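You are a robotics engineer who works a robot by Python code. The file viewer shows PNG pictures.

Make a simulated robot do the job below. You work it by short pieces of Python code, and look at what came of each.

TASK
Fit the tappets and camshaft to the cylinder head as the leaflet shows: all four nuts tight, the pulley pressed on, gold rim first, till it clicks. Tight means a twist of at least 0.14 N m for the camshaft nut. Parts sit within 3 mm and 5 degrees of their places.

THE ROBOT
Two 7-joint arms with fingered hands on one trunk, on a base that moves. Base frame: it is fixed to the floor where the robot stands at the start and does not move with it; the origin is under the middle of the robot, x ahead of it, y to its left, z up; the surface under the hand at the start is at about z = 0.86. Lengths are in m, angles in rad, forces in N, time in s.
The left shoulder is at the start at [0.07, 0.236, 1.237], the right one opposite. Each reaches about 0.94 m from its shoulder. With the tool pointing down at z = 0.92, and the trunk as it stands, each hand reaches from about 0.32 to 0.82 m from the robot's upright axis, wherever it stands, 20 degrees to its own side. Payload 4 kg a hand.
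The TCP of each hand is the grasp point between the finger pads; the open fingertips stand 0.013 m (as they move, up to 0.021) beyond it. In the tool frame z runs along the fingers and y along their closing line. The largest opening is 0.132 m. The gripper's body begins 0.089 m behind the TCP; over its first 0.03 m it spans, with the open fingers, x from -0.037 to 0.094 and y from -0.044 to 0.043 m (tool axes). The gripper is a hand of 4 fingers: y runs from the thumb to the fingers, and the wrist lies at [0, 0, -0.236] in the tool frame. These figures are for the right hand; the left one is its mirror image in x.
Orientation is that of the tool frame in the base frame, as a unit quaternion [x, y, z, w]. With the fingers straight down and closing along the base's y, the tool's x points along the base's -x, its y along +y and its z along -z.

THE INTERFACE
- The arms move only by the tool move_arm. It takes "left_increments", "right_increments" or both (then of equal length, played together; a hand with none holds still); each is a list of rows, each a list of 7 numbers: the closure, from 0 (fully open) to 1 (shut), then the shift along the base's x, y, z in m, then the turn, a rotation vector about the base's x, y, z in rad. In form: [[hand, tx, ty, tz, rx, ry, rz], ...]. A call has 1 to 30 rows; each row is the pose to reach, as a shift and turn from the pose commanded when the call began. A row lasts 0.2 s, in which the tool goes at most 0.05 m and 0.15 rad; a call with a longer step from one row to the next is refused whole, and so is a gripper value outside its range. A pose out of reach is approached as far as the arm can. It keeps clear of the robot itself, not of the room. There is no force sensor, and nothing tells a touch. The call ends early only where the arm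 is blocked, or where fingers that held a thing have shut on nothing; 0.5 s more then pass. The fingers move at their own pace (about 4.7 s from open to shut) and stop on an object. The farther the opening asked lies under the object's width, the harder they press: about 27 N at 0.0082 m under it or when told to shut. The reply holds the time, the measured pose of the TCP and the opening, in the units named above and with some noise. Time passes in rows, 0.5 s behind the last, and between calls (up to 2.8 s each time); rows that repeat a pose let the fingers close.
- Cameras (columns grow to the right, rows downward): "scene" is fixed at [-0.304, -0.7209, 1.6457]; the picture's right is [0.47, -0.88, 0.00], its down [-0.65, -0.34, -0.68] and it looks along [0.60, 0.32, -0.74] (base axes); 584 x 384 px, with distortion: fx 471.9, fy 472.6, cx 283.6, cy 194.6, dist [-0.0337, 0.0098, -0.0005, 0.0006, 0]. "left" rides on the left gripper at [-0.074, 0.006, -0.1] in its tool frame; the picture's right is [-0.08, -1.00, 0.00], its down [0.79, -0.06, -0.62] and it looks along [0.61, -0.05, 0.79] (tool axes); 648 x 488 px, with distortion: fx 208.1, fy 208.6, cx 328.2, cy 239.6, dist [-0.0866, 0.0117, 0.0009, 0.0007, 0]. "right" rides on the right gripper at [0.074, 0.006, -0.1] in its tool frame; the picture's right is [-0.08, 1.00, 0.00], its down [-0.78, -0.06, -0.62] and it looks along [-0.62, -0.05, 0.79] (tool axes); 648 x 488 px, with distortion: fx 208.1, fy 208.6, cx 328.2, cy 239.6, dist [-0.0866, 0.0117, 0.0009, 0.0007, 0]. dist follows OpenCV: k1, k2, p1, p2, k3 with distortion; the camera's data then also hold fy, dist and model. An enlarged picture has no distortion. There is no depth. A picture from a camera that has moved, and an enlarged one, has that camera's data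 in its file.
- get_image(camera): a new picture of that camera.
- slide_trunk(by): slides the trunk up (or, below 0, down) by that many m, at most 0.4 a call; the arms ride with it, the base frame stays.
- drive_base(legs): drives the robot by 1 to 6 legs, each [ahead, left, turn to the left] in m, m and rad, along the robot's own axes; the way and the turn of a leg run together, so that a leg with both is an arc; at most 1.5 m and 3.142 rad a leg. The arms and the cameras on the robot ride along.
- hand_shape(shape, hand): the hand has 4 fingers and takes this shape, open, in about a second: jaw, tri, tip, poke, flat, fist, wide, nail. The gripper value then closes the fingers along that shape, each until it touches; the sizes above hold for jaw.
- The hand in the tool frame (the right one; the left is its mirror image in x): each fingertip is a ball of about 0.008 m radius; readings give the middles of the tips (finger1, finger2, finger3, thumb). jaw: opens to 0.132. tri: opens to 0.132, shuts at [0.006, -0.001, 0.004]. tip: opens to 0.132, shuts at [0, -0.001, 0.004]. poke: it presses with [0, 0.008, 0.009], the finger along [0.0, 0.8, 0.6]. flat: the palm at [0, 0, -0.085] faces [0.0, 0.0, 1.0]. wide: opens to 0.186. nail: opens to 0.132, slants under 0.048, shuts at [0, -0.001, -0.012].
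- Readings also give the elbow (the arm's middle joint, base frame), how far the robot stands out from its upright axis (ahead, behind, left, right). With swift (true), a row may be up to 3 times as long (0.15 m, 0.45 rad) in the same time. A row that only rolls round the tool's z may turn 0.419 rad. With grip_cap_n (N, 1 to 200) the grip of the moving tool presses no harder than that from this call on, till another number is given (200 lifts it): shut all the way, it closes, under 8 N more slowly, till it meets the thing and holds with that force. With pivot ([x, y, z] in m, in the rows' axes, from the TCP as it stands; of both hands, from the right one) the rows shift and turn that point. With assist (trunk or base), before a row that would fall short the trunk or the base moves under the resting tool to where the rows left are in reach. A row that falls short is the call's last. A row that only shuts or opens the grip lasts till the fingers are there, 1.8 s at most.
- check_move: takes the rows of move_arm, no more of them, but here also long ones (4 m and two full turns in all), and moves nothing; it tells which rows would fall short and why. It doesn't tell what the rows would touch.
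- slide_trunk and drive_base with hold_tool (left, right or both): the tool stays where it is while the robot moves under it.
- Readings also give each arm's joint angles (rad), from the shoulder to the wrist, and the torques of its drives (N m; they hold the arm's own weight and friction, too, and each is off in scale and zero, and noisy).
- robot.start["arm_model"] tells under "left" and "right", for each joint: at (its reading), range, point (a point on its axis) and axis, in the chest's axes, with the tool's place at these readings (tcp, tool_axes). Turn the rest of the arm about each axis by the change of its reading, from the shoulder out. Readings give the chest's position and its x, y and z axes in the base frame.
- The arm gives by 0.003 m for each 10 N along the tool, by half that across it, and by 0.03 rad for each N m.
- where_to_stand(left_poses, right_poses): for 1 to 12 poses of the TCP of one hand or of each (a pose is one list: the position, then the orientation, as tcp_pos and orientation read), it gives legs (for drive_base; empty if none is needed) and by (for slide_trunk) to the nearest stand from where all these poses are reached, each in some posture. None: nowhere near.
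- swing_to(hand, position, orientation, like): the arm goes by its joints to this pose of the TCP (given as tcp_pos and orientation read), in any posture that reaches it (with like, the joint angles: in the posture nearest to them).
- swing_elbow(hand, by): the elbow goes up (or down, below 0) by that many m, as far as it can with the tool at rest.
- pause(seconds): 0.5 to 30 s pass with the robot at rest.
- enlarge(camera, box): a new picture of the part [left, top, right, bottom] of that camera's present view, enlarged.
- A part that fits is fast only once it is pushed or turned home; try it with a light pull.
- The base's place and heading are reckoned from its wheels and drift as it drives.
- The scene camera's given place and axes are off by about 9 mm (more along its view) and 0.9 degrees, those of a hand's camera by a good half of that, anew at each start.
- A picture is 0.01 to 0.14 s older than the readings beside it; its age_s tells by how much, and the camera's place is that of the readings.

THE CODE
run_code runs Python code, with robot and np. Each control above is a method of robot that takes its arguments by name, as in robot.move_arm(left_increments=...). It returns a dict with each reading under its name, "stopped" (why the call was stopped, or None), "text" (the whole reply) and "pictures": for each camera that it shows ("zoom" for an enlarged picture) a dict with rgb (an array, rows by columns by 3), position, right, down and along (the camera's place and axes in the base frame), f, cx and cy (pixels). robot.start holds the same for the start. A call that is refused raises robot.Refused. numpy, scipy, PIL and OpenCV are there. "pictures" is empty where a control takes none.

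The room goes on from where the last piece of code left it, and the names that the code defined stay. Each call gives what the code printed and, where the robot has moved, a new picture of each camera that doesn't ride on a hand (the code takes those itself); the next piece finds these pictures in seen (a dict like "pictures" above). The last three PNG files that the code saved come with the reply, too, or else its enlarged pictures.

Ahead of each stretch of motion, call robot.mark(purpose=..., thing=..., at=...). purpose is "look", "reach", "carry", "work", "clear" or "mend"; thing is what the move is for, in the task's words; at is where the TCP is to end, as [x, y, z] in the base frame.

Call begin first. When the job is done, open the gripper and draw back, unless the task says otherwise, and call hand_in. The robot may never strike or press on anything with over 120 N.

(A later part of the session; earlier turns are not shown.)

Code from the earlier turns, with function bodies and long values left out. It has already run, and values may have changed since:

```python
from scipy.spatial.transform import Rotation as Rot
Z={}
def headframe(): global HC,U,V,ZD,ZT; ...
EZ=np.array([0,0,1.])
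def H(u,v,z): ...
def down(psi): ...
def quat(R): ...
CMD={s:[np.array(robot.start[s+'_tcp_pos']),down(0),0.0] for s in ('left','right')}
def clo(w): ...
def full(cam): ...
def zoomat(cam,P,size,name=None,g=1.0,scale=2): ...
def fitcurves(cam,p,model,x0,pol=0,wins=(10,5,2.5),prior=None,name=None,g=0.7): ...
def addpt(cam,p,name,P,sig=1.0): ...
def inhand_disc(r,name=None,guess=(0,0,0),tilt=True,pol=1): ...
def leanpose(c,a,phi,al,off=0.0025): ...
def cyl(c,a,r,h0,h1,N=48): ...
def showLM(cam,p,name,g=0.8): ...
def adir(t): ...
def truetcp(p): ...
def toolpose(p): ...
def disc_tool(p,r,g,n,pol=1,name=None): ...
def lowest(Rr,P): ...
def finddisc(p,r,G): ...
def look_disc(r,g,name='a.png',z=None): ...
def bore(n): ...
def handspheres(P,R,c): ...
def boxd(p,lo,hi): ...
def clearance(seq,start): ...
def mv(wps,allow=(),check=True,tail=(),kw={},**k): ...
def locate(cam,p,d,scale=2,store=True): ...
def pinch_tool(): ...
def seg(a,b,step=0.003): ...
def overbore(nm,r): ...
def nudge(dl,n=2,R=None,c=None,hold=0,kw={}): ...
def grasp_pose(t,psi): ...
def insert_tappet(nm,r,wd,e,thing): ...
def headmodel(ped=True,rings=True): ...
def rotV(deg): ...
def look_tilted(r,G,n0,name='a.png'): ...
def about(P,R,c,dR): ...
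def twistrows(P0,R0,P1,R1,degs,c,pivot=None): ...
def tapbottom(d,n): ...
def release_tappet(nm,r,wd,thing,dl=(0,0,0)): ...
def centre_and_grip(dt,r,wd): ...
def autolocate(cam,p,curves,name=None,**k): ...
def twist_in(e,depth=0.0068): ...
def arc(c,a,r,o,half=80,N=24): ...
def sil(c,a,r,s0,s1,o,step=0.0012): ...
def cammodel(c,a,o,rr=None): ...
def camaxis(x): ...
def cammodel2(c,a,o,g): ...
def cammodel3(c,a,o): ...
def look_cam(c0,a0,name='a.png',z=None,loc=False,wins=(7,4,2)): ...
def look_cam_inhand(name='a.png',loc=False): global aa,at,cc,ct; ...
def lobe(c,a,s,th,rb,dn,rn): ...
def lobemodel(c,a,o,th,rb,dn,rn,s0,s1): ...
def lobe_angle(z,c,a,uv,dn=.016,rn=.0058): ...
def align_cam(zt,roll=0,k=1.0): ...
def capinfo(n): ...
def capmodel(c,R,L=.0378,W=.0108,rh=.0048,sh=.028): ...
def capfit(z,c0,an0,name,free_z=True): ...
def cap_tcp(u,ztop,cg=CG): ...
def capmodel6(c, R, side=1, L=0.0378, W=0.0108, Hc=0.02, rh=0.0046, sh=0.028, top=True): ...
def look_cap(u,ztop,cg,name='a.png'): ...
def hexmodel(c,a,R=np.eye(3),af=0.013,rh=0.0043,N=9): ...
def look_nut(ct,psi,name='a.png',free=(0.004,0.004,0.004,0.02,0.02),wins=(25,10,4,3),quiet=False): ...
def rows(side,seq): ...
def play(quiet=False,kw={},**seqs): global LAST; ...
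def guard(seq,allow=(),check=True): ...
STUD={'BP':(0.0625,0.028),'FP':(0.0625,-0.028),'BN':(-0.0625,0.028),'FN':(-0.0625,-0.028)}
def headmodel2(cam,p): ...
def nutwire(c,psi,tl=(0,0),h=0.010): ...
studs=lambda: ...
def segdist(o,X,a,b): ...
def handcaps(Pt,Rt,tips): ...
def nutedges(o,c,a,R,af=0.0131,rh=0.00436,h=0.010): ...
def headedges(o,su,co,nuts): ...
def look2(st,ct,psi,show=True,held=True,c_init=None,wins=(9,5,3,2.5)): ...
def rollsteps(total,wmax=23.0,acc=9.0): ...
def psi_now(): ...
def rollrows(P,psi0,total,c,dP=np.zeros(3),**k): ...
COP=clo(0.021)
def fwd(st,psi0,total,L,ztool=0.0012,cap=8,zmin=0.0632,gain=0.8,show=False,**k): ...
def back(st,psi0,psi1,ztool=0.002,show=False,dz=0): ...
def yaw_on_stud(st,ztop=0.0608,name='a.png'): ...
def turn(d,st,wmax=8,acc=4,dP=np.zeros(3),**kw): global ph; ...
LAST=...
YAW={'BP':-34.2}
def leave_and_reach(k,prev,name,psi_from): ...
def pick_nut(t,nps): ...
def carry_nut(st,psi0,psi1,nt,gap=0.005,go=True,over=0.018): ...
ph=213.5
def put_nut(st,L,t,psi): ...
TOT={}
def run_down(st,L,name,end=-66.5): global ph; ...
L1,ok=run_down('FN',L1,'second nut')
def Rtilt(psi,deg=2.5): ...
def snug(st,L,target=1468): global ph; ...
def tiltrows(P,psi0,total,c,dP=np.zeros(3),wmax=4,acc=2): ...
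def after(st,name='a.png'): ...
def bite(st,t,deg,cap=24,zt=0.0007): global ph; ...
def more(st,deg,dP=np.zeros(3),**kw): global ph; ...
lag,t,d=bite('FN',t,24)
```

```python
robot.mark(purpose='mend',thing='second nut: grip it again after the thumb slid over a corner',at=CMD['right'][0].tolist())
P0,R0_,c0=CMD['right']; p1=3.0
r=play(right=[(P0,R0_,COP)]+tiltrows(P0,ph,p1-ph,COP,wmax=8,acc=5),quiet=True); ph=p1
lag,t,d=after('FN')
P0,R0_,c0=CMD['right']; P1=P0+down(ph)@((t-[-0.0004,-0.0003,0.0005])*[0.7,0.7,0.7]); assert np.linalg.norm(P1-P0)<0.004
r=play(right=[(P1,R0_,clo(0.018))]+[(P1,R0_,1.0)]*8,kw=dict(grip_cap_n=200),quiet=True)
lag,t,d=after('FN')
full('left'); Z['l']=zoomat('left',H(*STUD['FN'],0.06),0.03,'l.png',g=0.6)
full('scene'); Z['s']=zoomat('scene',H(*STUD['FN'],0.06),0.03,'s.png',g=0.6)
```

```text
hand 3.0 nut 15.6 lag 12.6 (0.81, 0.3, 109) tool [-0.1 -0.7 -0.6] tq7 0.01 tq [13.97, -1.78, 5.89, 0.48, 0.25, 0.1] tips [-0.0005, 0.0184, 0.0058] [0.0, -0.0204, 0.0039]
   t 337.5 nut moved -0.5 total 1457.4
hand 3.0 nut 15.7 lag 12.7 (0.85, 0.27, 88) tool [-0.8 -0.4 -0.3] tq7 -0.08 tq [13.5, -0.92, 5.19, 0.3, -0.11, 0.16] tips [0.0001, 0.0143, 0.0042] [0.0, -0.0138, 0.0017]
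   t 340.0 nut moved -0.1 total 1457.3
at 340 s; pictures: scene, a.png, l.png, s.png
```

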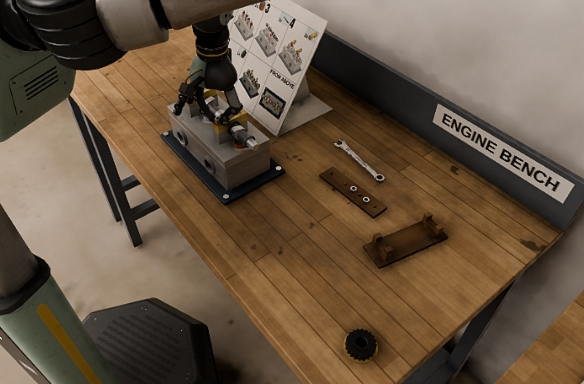

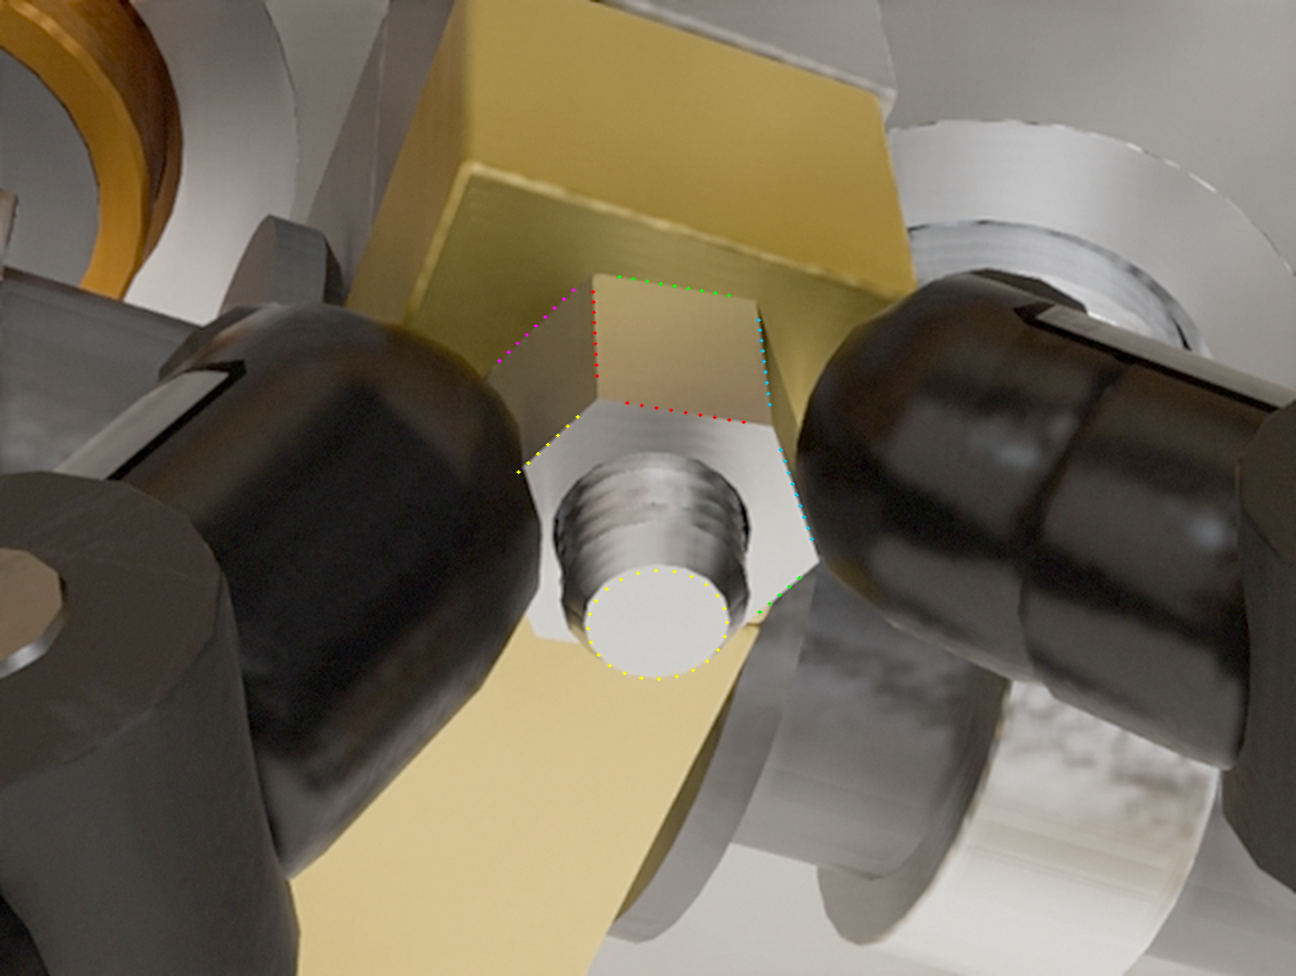

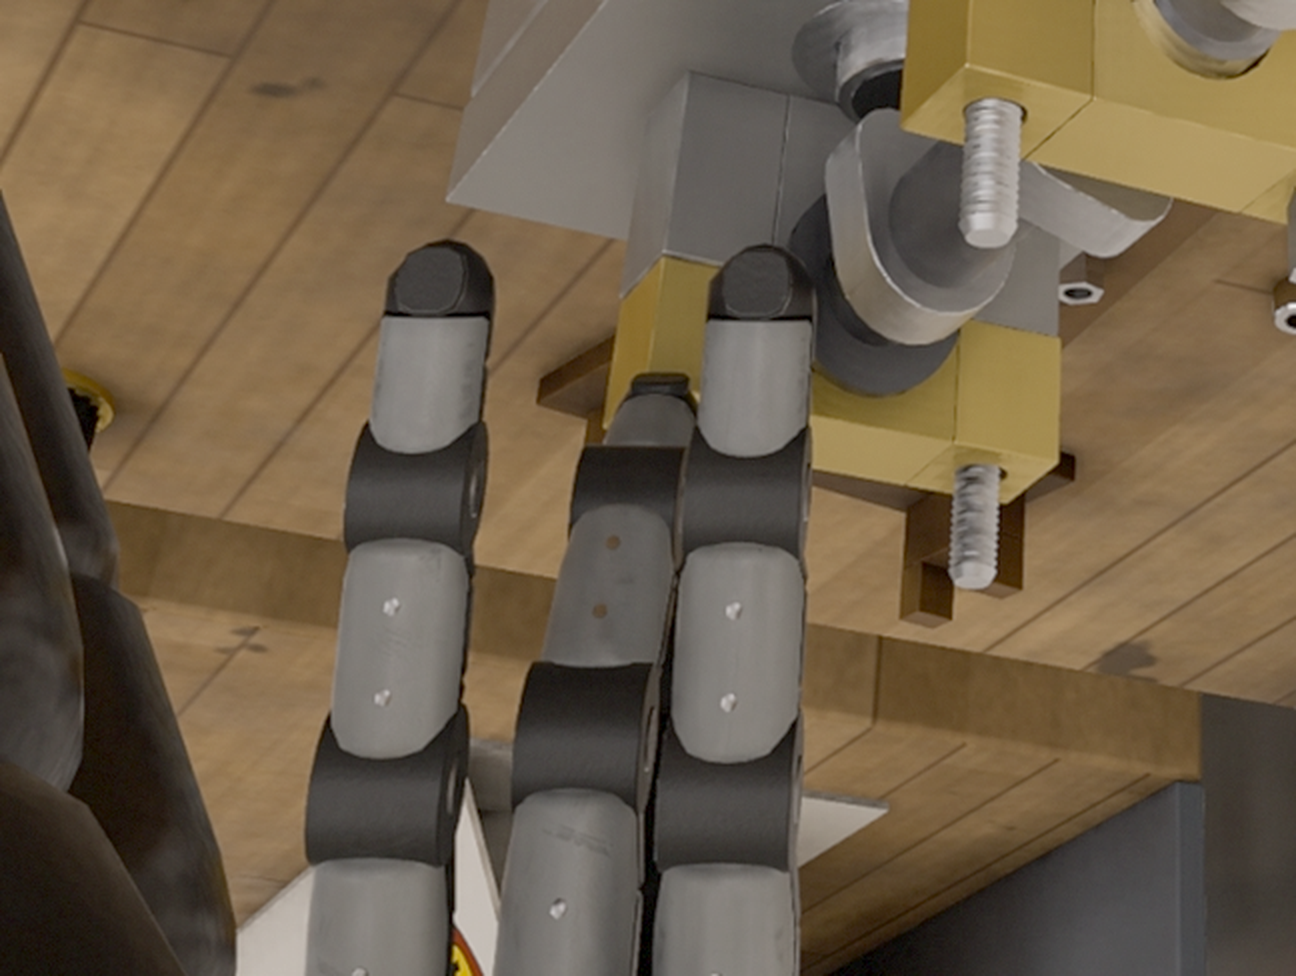

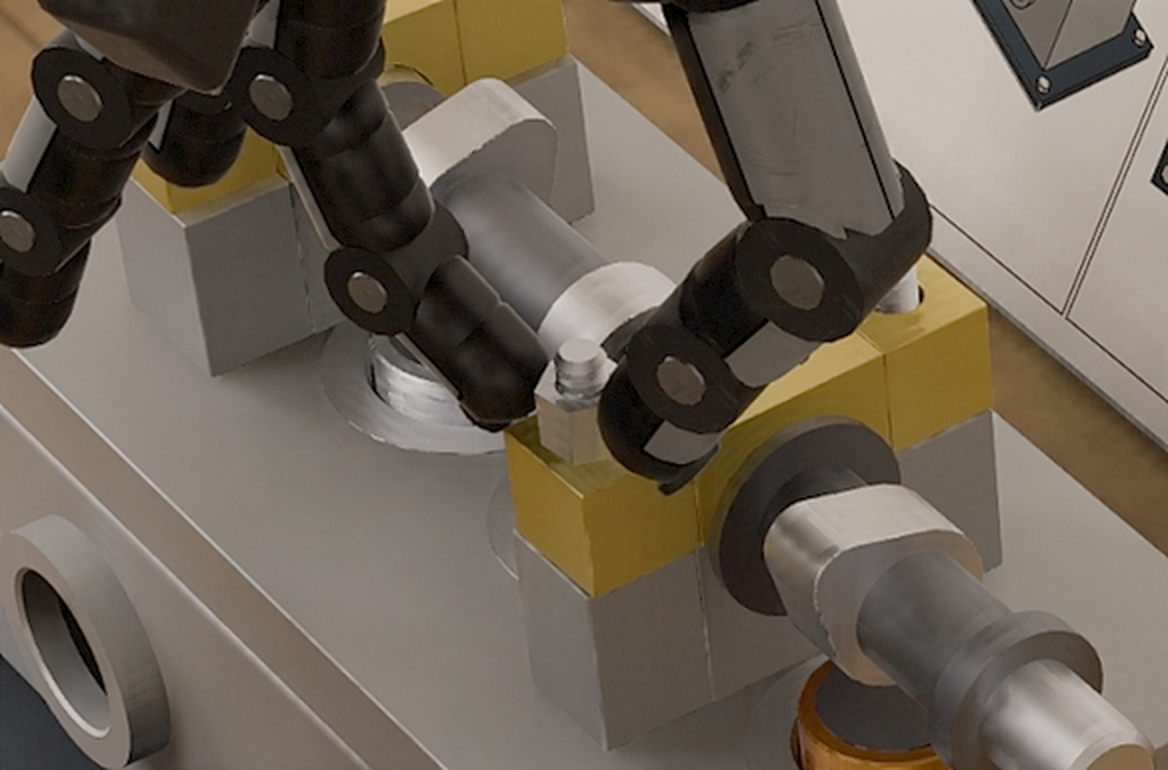

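```python
def settle(st,t,zt=0.0021,tol=0.0006,c=clo(0.0185),n=3,force=False):
    for it in range(n):
        e=t-[-0.0004,-0.0004,zt]
        if abs(e[0])<0.0008 and abs(e[1])<0.0012 and abs(e[2])<tol and not(force and it==0): break
        P0,R0_,c0=CMD['right']; P1=P0+down(ph)@(e*[0.75,0.75,0.85]); assert np.linalg.norm(P1-P0)<0.006
        play(right=([(P0,R0_,c)] if c0>0.95 else [])+[((P0+P1)/2,R0_,c),(P1,R0_,c)],quiet=True); lag,t,d=after(st)
    return t
t=settle('FN',t)
if abs(t[2]-0.0021)<0.0008:
    P1,R0_,c0=CMD['right']; r=play(right=[(P1,R0_,1.0)]*8,kw=dict(grip_cap_n=200),quiet=True)
    lag,t,d=after('FN')
full('scene'); Z['s']=zoomat('scene',H(*STUD['FN'],0.06),0.03,'s.png',g=0.6)
```

```text
hand 3.0 nut 15.8 lag 12.8 (0.87, 0.27, 110) tool [-1.1  0.4  2.9] tq7 0.05 tq [13.97, -1.98, 5.84, 0.44, 0.15, 0.14] tips [0.0002, 0.016, 0.0053] [0.0, -0.0186, 0.0035]
   t 341.1 nut moved -0.1 total 1457.2
hand 3.0 nut 15.6 lag 12.6 (0.86, 0.26, 110) tool [-1.3 -0.1  2.3] tq7 0.04 tq [13.25, -1.94, 5.38, 0.17, 0.29, 0.02] tips [0.0002, 0.016, 0.0053] [0.0, -0.0186, 0.0035]
   t 341.8 nut moved 0.1 total 1457.4
hand 3.0 nut 15.7 lag 12.7 (0.87, 0.25, 110) tool [ 0.2 -0.8  2.7] tq7 0.06 tq [13.14, -1.92, 5.63, 0.04, 0.21, 0.08] tips [0.0002, 0.016, 0.0053] [0.0, -0.0186, 0.0035]
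   t 342.4 nut moved -0.1 total 1457.3
hand 3.0 nut 15.7 lag 12.7 (0.81, 0.27, 72) tool [-0.4 -0.7  2.8] tq7 0.01 tq [14.18, -1.58, 6.14, -0.58, 0.41, -0.39] tips [0.0007, 0.011, 0.004] [0.0005, -0.0142, 0.003]
   t 344.8 nut moved 0.0 total 1457.3
at 345 s; pictures: scene, a.png, s.png
```

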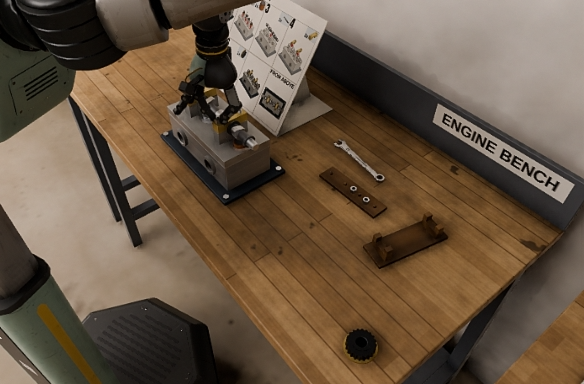

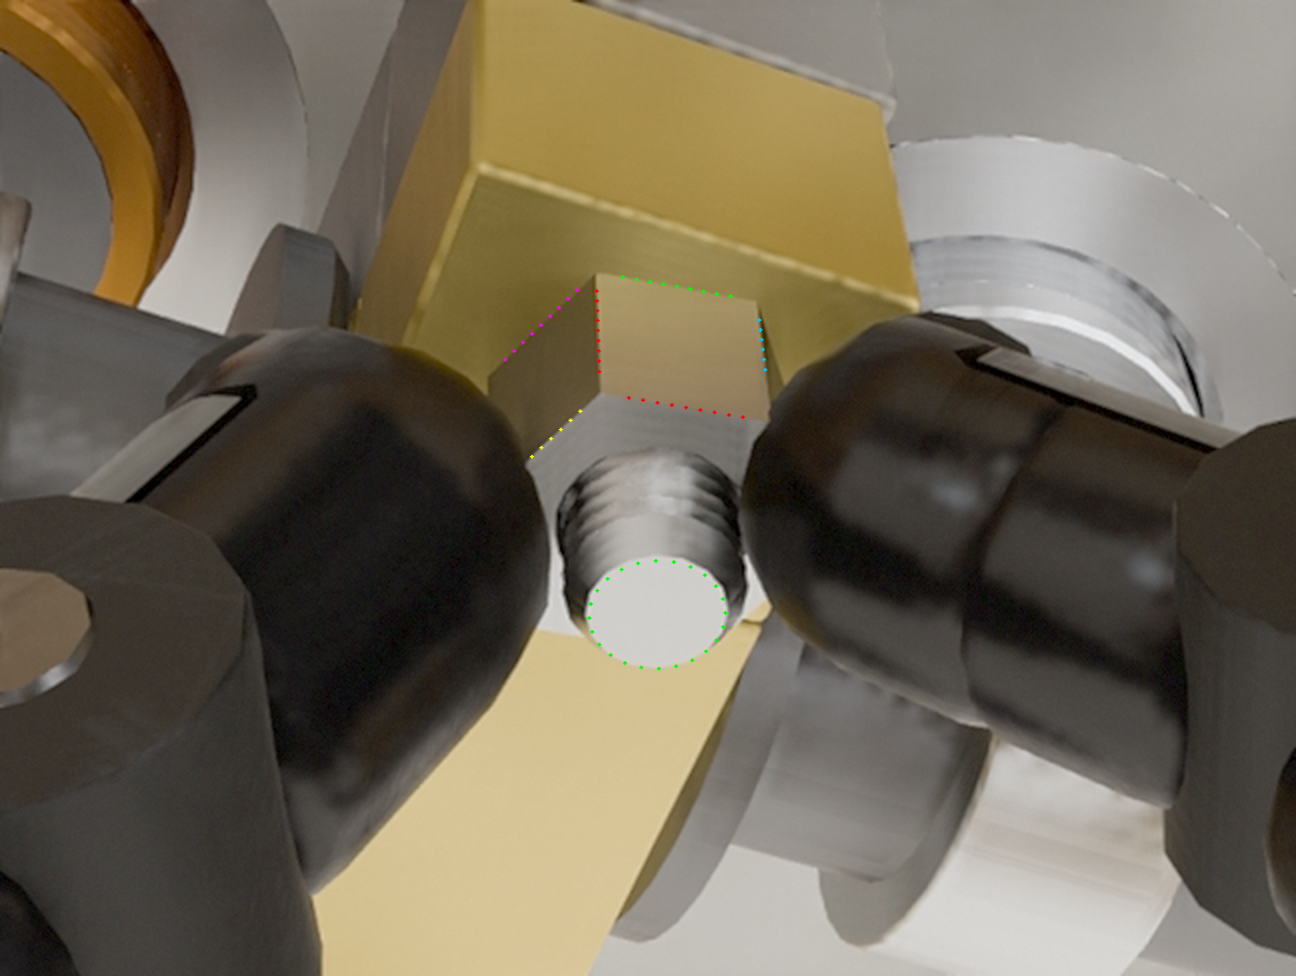

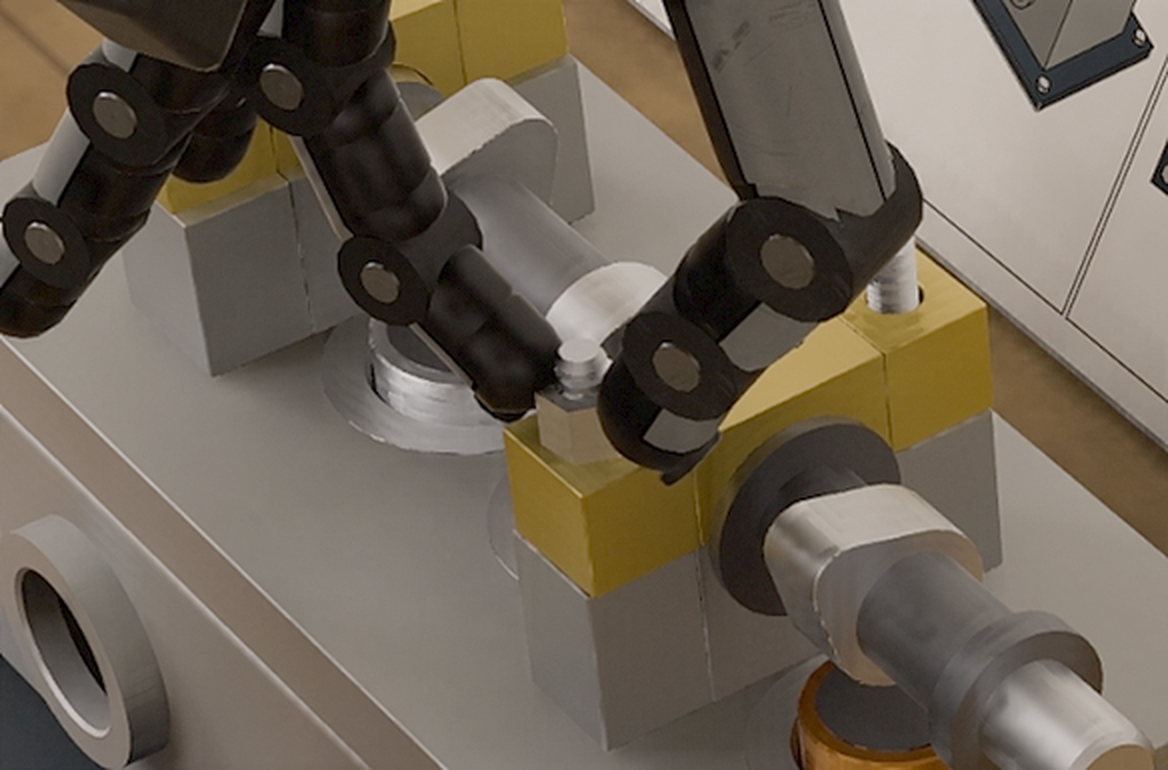

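```python
def more(st,deg,dP=np.zeros(3),wmax=3,**kw):
    global ph
    P0,R0_,c0=CMD['right']; s=tiltrows(P0,ph,-deg,1.0,dP,wmax=wmax); ph-=deg; play(right=s,quiet=True,kw=kw); return after(st)
robot.mark(purpose='work',thing='second nut: tighten it',at=CMD['right'][0].tolist())
lag,t,d=more('FN',8,-0.0005*EZ)
```

```text
hand -5.0 nut 6.3 lag 11.3 (0.81, 0.29, 75) tool [ 0.2 -0.8  1.9] tq7 0.06 tq [13.76, -1.65, 6.33, -0.47, 0.94, -0.33] tips [0.0007, 0.011, 0.004] [0.0005, -0.0142, 0.003]
   t 346.0 nut moved 9.3 total 1466.6
at 346 s; pictures: scene, a.png
```

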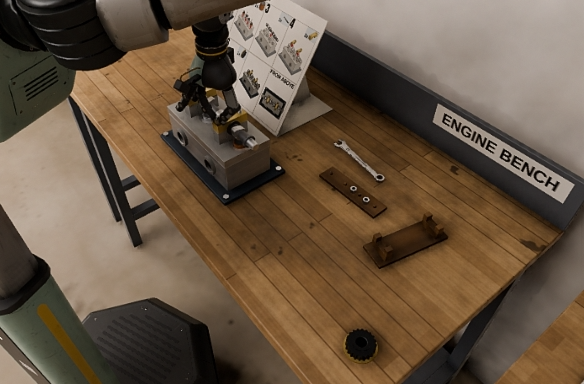

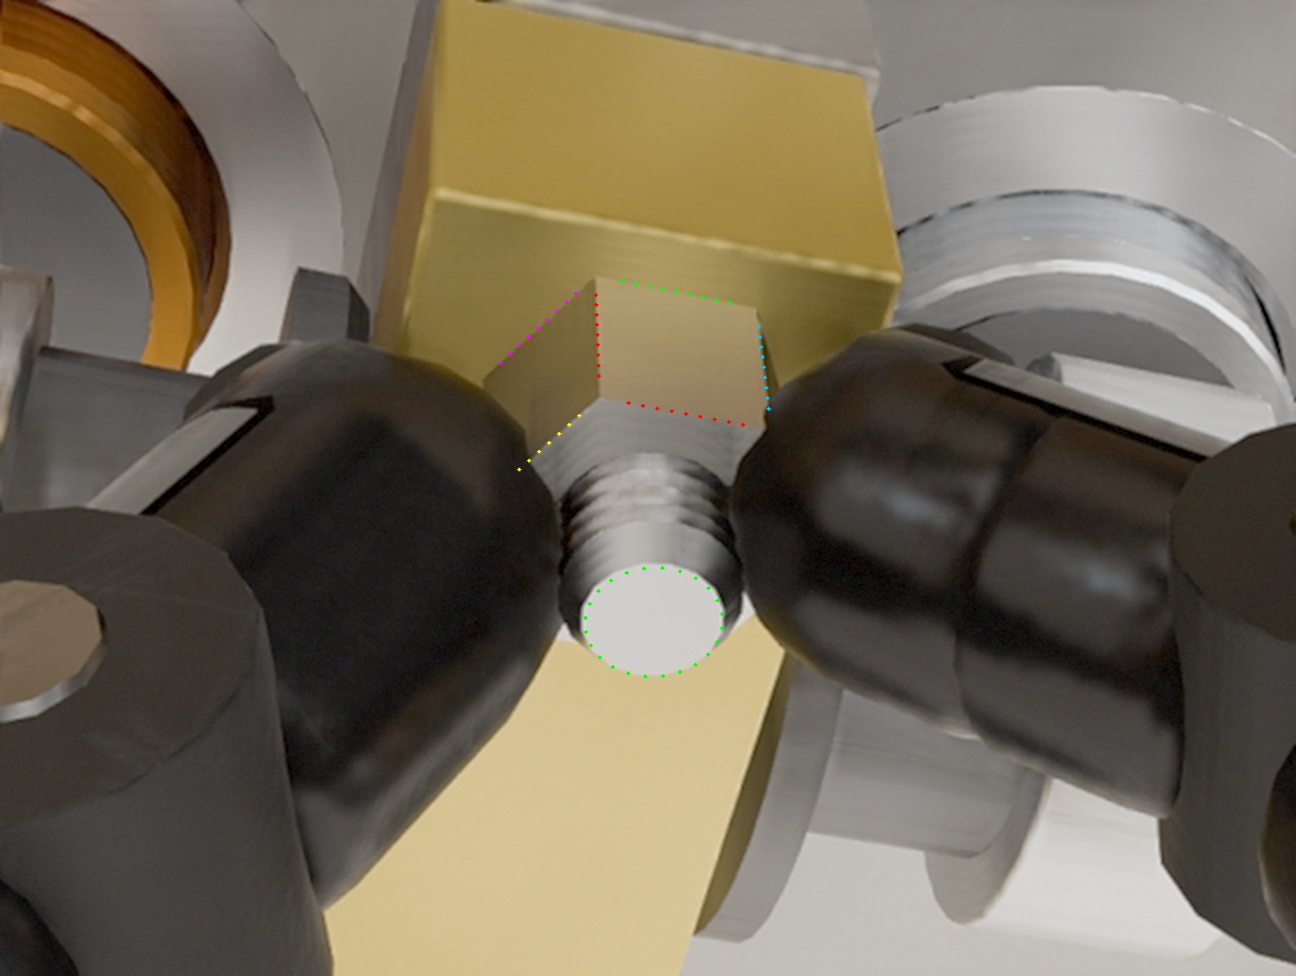

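```python
for i in range(5):
    lag,t,d=more('FN',8)
    if d<4.5 or abs(t[0]+0.4)>1.8e3 or abs(t[0])>0.002 or t[2]>0.0034 or LAST['right_joint torques'][6]>0.27: break
```

```text
hand -13.0 nut 0.4 lag 13.4 (0.86, 0.24, 69) tool [ 0.7 -0.7  6.3] tq7 0.15 tq [9.99, -2.25, 3.33, -0.08, 1.34, 0.24] tips [-0.0007, 0.0074, 0.0034] [-0.0005, -0.0102, 0.0008]
   t 347.3 nut moved 5.9 total 1472.5
at 347 s; pictures: scene, a.png
```

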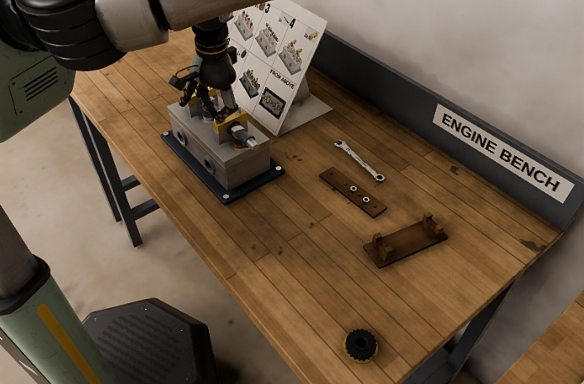

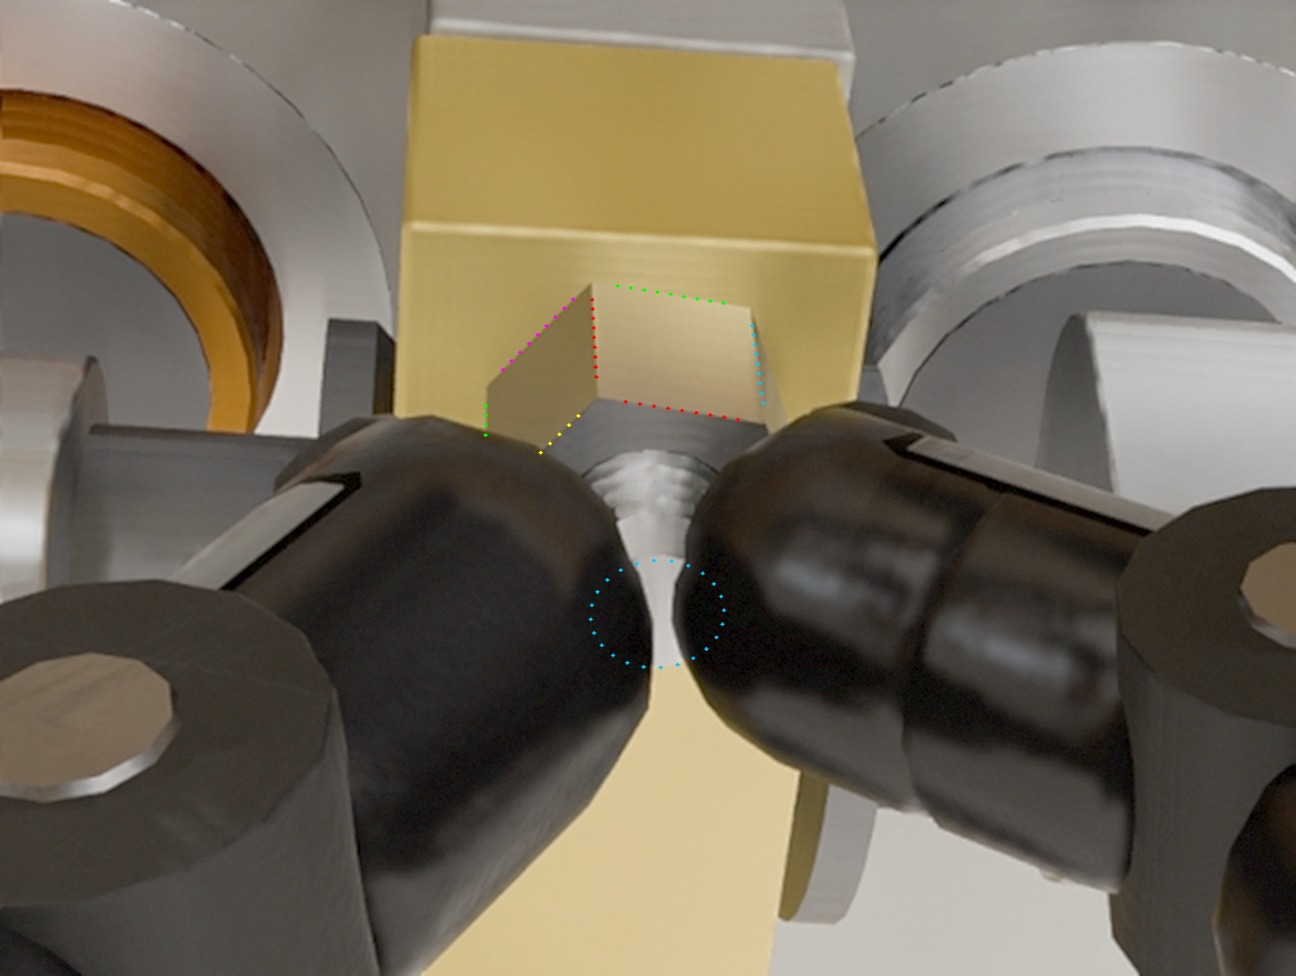

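```python
robot.mark(purpose='mend',thing='second nut: grip it again after the fingertips rode up',at=CMD['right'][0].tolist())
Rtilt.__defaults__=(1.0,)
P0,R0_,c0=CMD['right']; p1=-2.0; Pu=P0+0.004*EZ; c19=clo(0.019)
s=[(P0+0.003*EZ,R0_,c19),(Pu,R0_,c19),(Pu,R0_,c19)]+tiltrows(Pu,ph,p1-ph,c19,dP=-0.004*EZ,wmax=4,acc=3)
r=play(right=s,kw=dict(grip_cap_n=14),quiet=True); ph=p1
lag,t,d=after('FN')
t=settle('FN',t,zt=0.0021,tol=0.0009,c=c19,n=1)
P1,R0_,c0=CMD['right']
robot.mark(purpose='work',thing='second nut: tighten it',at=P1.tolist())
s=[(P1,R0_,1.0)]*3+[(P1-dz*EZ,R0_,1.0) for dz in(0.001,0.002,0.003)]+tiltrows(P1-0.003*EZ,ph,-6,1.0,dP=-0.001*EZ,wmax=2); ph-=6
r=play(right=s,quiet=True); lag,t,d=after('FN')
full('scene'); Z['s']=zoomat('scene',H(*STUD['FN'],0.06),0.03,'s.png',g=0.6)
```

```text
hand -2.0 nut 0.8 lag 2.8 (0.79, 0.41, 109) tool [ 0.4 -1.1  1.6] tq7 0.07 tq [14.23, -1.69, 5.66, 0.47, 0.2, 0.06] tips [0.0008, 0.0145, 0.0039] [0.0, -0.017, 0.0022]
   t 349.1 nut moved -0.4 total 1472.2
hand -2.0 nut 0.8 lag 2.8 (0.86, 0.25, 105) tool [-0.1 -0.   1.9] tq7 -0.02 tq [14.14, -1.19, 5.52, -0.11, 0.16, 0.15] tips [-0.0002, 0.0166, 0.0049] [0.0002, -0.0187, 0.0026]
   t 350.0 nut moved 0.0 total 1472.2
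hand -8.0 nut 0.9 lag 8.9 (0.81, 0.25, 70) tool [-0.3 -0.5  1.1] tq7 0.13 tq [11.22, -1.54, 3.78, -0.69, 0.0, -0.54] tips [-0.0005, 0.0104, 0.0034] [-0.0003, -0.0131, 0.0032]
   t 352.8 nut moved -0.1 total 1472.1
at 353 s; pictures: scene, a.png, s.png
```

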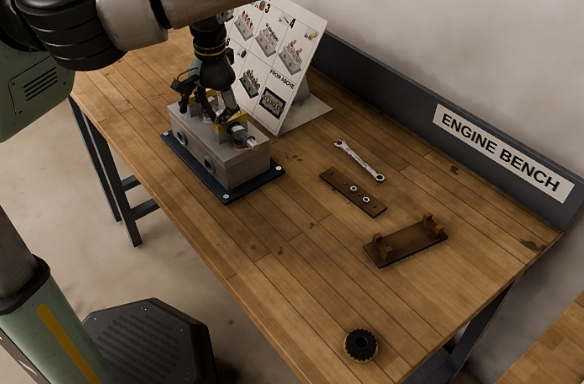

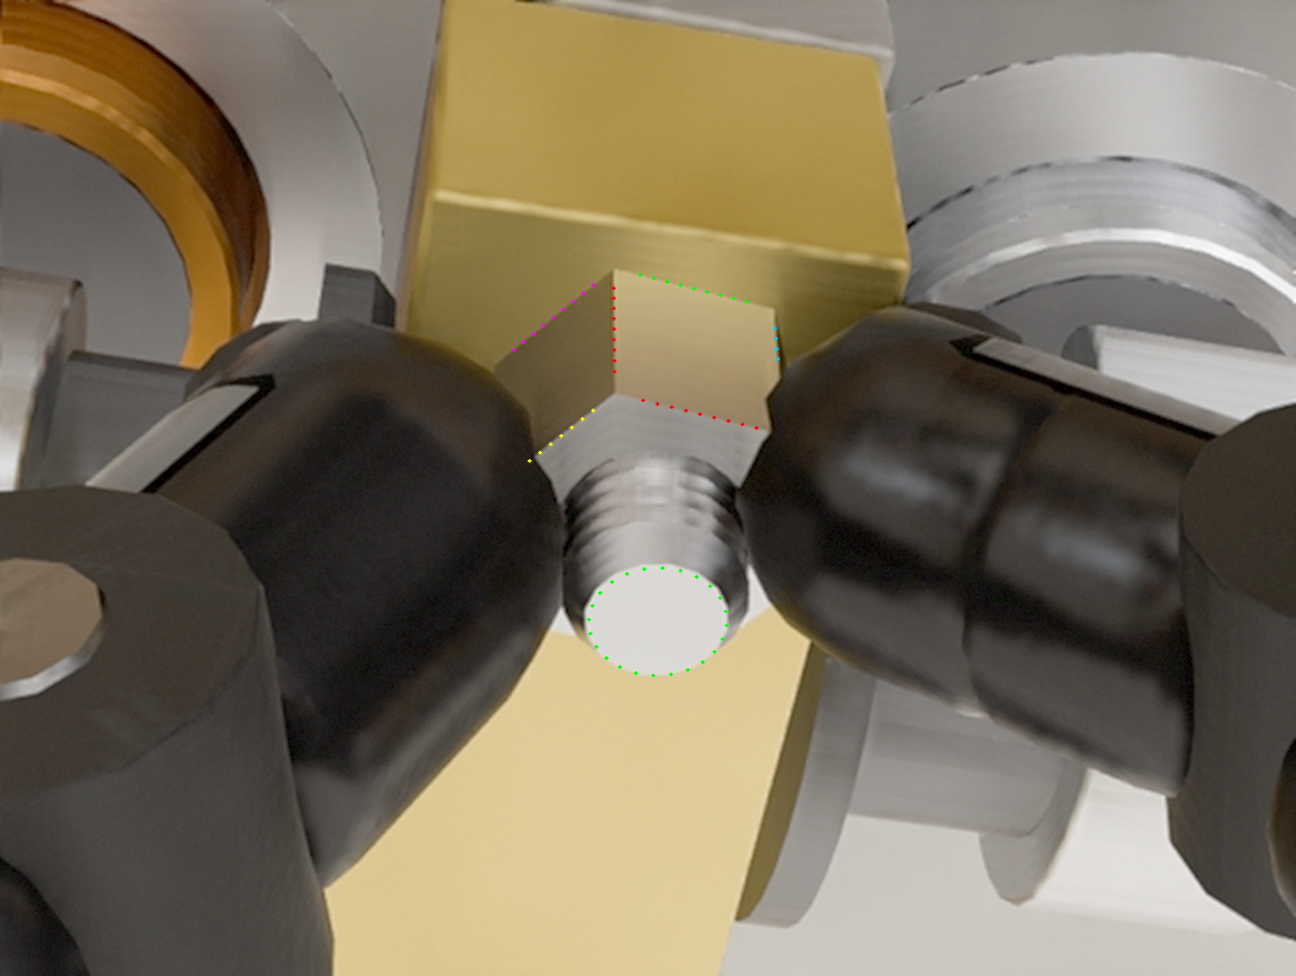

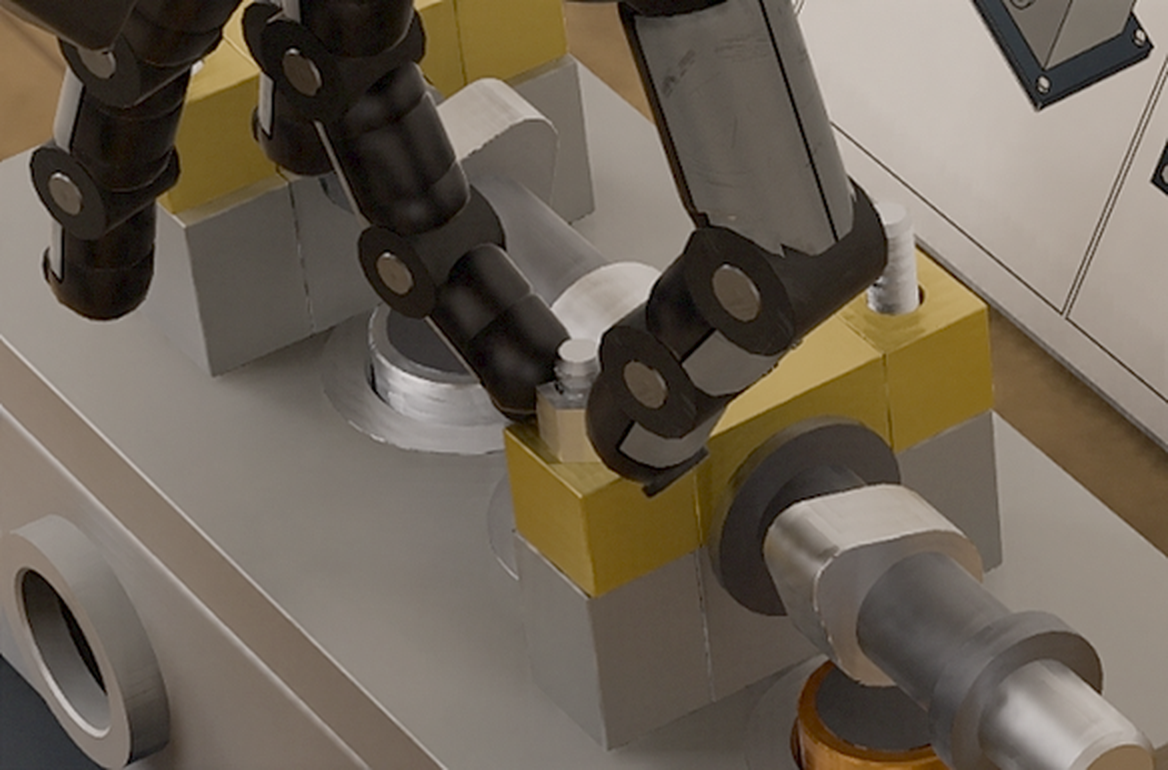

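```python
P1,R0_,c0=CMD['right']
s=[(P1,R0_,1.0)]*7+tiltrows(P1,ph,-8,1.0,wmax=2); ph-=8
r=play(right=s,quiet=True,kw=dict(grip_cap_n=200)); lag,t,d=after('FN')
```

```text
hand -16.0 nut -3.9 lag 12.1 (0.62, 0.55, 60) tool [-1.9 -0.7  3.6] tq7 0.26 tq [12.27, -1.0, 4.27, -0.71, -0.02, -0.4] tips [-0.0005, 0.0104, 0.0034] [0.0005, -0.0128, 0.0039]
   t 355.3 nut moved 4.8 total 1476.9
at 355 s; pictures: scene, a.png
```

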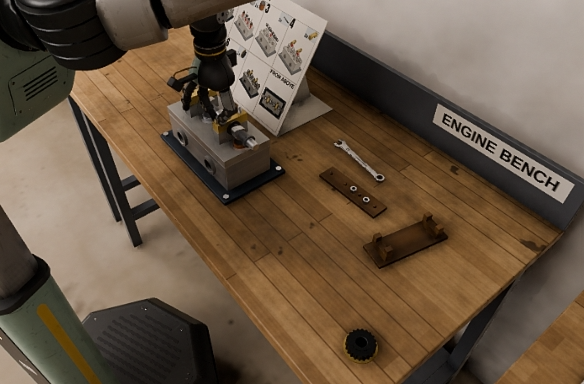

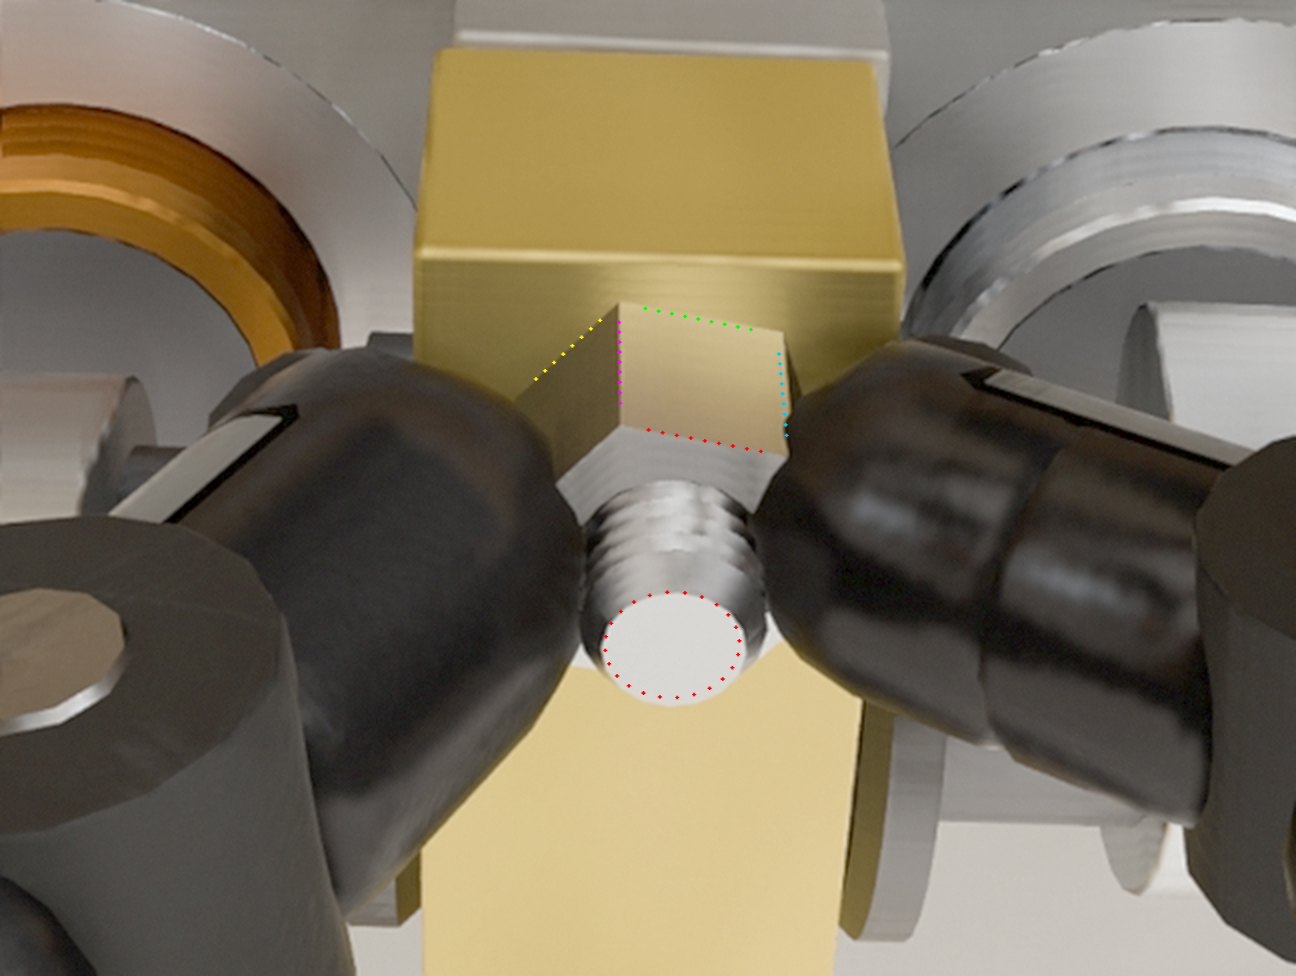

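```python
for i in range(3):
    lag,t,d=more('FN',6,wmax=2)
    if d<2.0 or LAST['right_fingertips'][3][2]<0.0012: break
```

```text
hand -22.0 nut -7.8 lag 14.2 (0.78, 0.26, 72) tool [-0.4 -0.4  1. ] tq7 0.27 tq [11.64, -0.97, 4.65, -0.39, 0.66, 0.03] tips [-0.0005, 0.0104, 0.0034] [0.0005, -0.0128, 0.0039]
   t 356.2 nut moved 3.8 total 1480.8
hand -28.0 nut -9.6 lag 18.4 (0.8, 0.46, 69) tool [-0.9 -0.1  0.7] tq7 0.2 tq [11.93, -1.46, 4.69, -0.38, 0.44, -0.41] tips [-0.0005, 0.0104, 0.0034] [0.0005, -0.0128, 0.0039]
   t 357.1 nut moved 1.8 total 1482.6
at 357 s; pictures: scene, a.png
```

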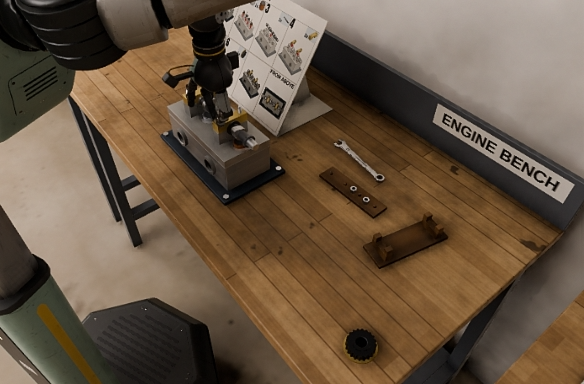

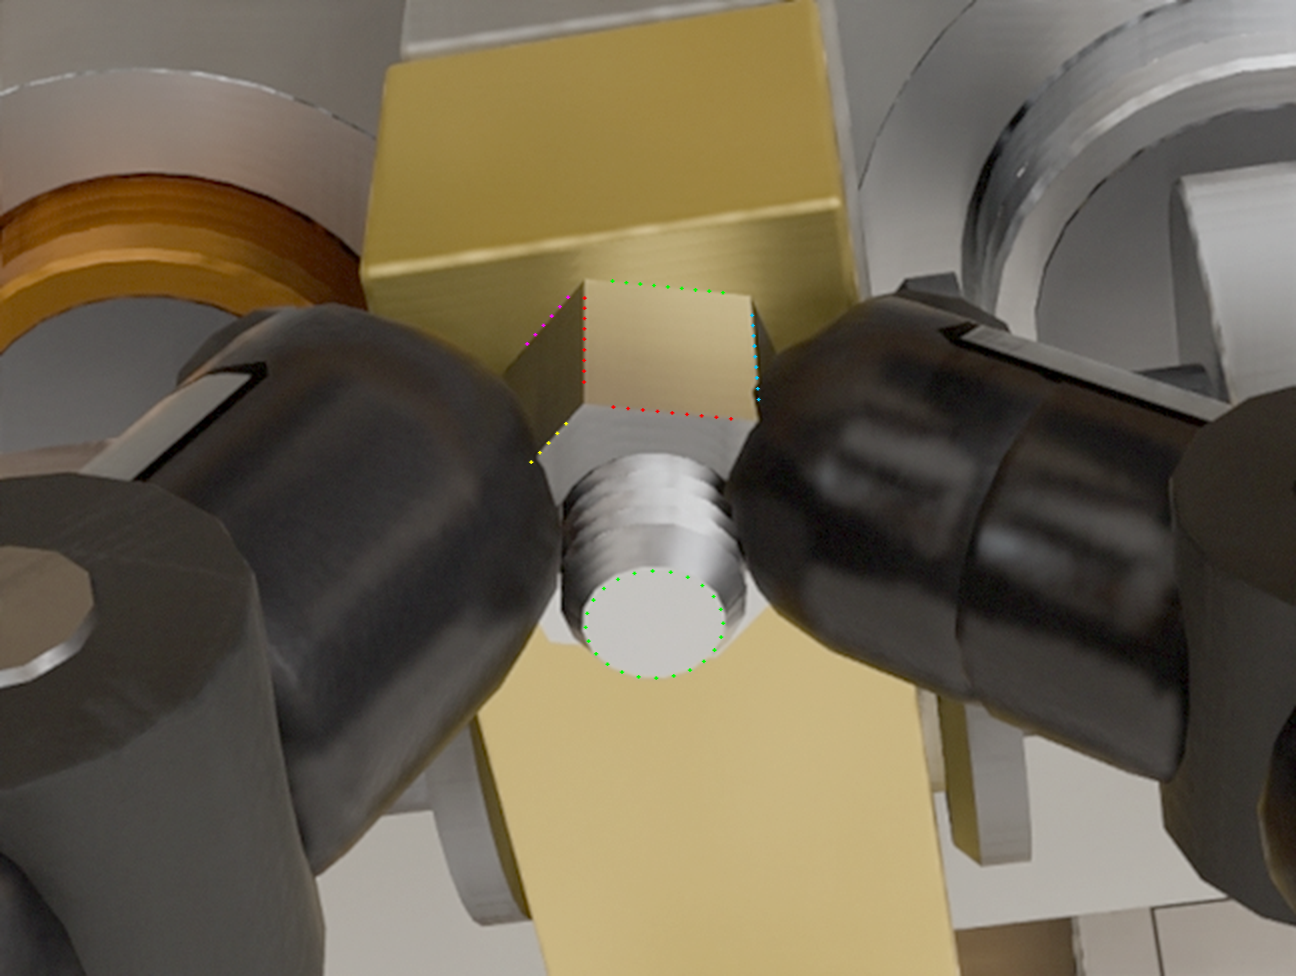

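```python
def rebite(st,p1,pre=0.004):
    global ph
    P0,R0_,c0=CMD['right']; Pu=P0+pre*EZ
    s=[(P0+0.6*pre*EZ,R0_,c19),(Pu,R0_,c19),(Pu,down(ph),c19)]+rollrows(Pu,ph,p1-ph,c19,wmax=12,acc=5)
    play(right=s,kw=dict(grip_cap_n=14),quiet=True); ph=p1; return after(st)
def brisk(st,t,deg,pre=0.0045,wait=8,zt=0.002):
    global ph
    P0,R0_,c0=CMD['right']; P1=P0+down(ph)@((t-[-0.0004,-0.0004,zt])*[0.7,0.7,0.8]); assert np.linalg.norm(P1-P0)<0.004; Pd=P1-pre*EZ; R0_=down(ph)
    s=[(P1,R0_,clo(0.016)),(P1,R0_,1.0),(P1,R0_,1.0)]+[(P1-pre*a*EZ,R0_,1.0) for a in(0.25,0.5,0.75,1)]+[(Pd,R0_,1.0)]*wait+rollrows(Pd,ph,-deg,1.0,wmax=23.5,acc=23.5); ph-=deg
    s+=[(Pd+0.001*EZ,down(ph),c19),(P1,down(ph),c19),(P1,down(ph),c19)]
    play(right=s,kw=dict(grip_cap_n=200),quiet=True); return after(st)
lag,t,d=rebite('FN',-5.0)
if np.abs(t-[-0.0004,-0.0004,0.002]).max()<0.002: lag,t,d=brisk('FN',t,44)
```

```text
hand -5.0 nut -8.9 lag -3.9 (0.88, 0.25, 104) tool [-0.4  0.   2.4] tq7 0.02 tq [13.49, -0.94, 5.33, 0.15, 0.17, -0.05] tips [-0.0003, 0.0171, 0.0047] [-0.0003, -0.019, 0.0027]
   t 358.9 nut moved -0.6 total 1481.9
hand -49.0 nut -69.2 lag -20.2 (0.82, 0.28, 79) tool [-0.5 -0.6  3.4] tq7 0.01 tq [14.15, -1.55, 5.51, 0.24, 0.16, 0.2] tips [0.0001, 0.0128, 0.0035] [0.0, -0.0149, 0.0018]
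   t 364.2 nut moved 0.2 total 1482.2
at 364 s; pictures: scene, a.png
```

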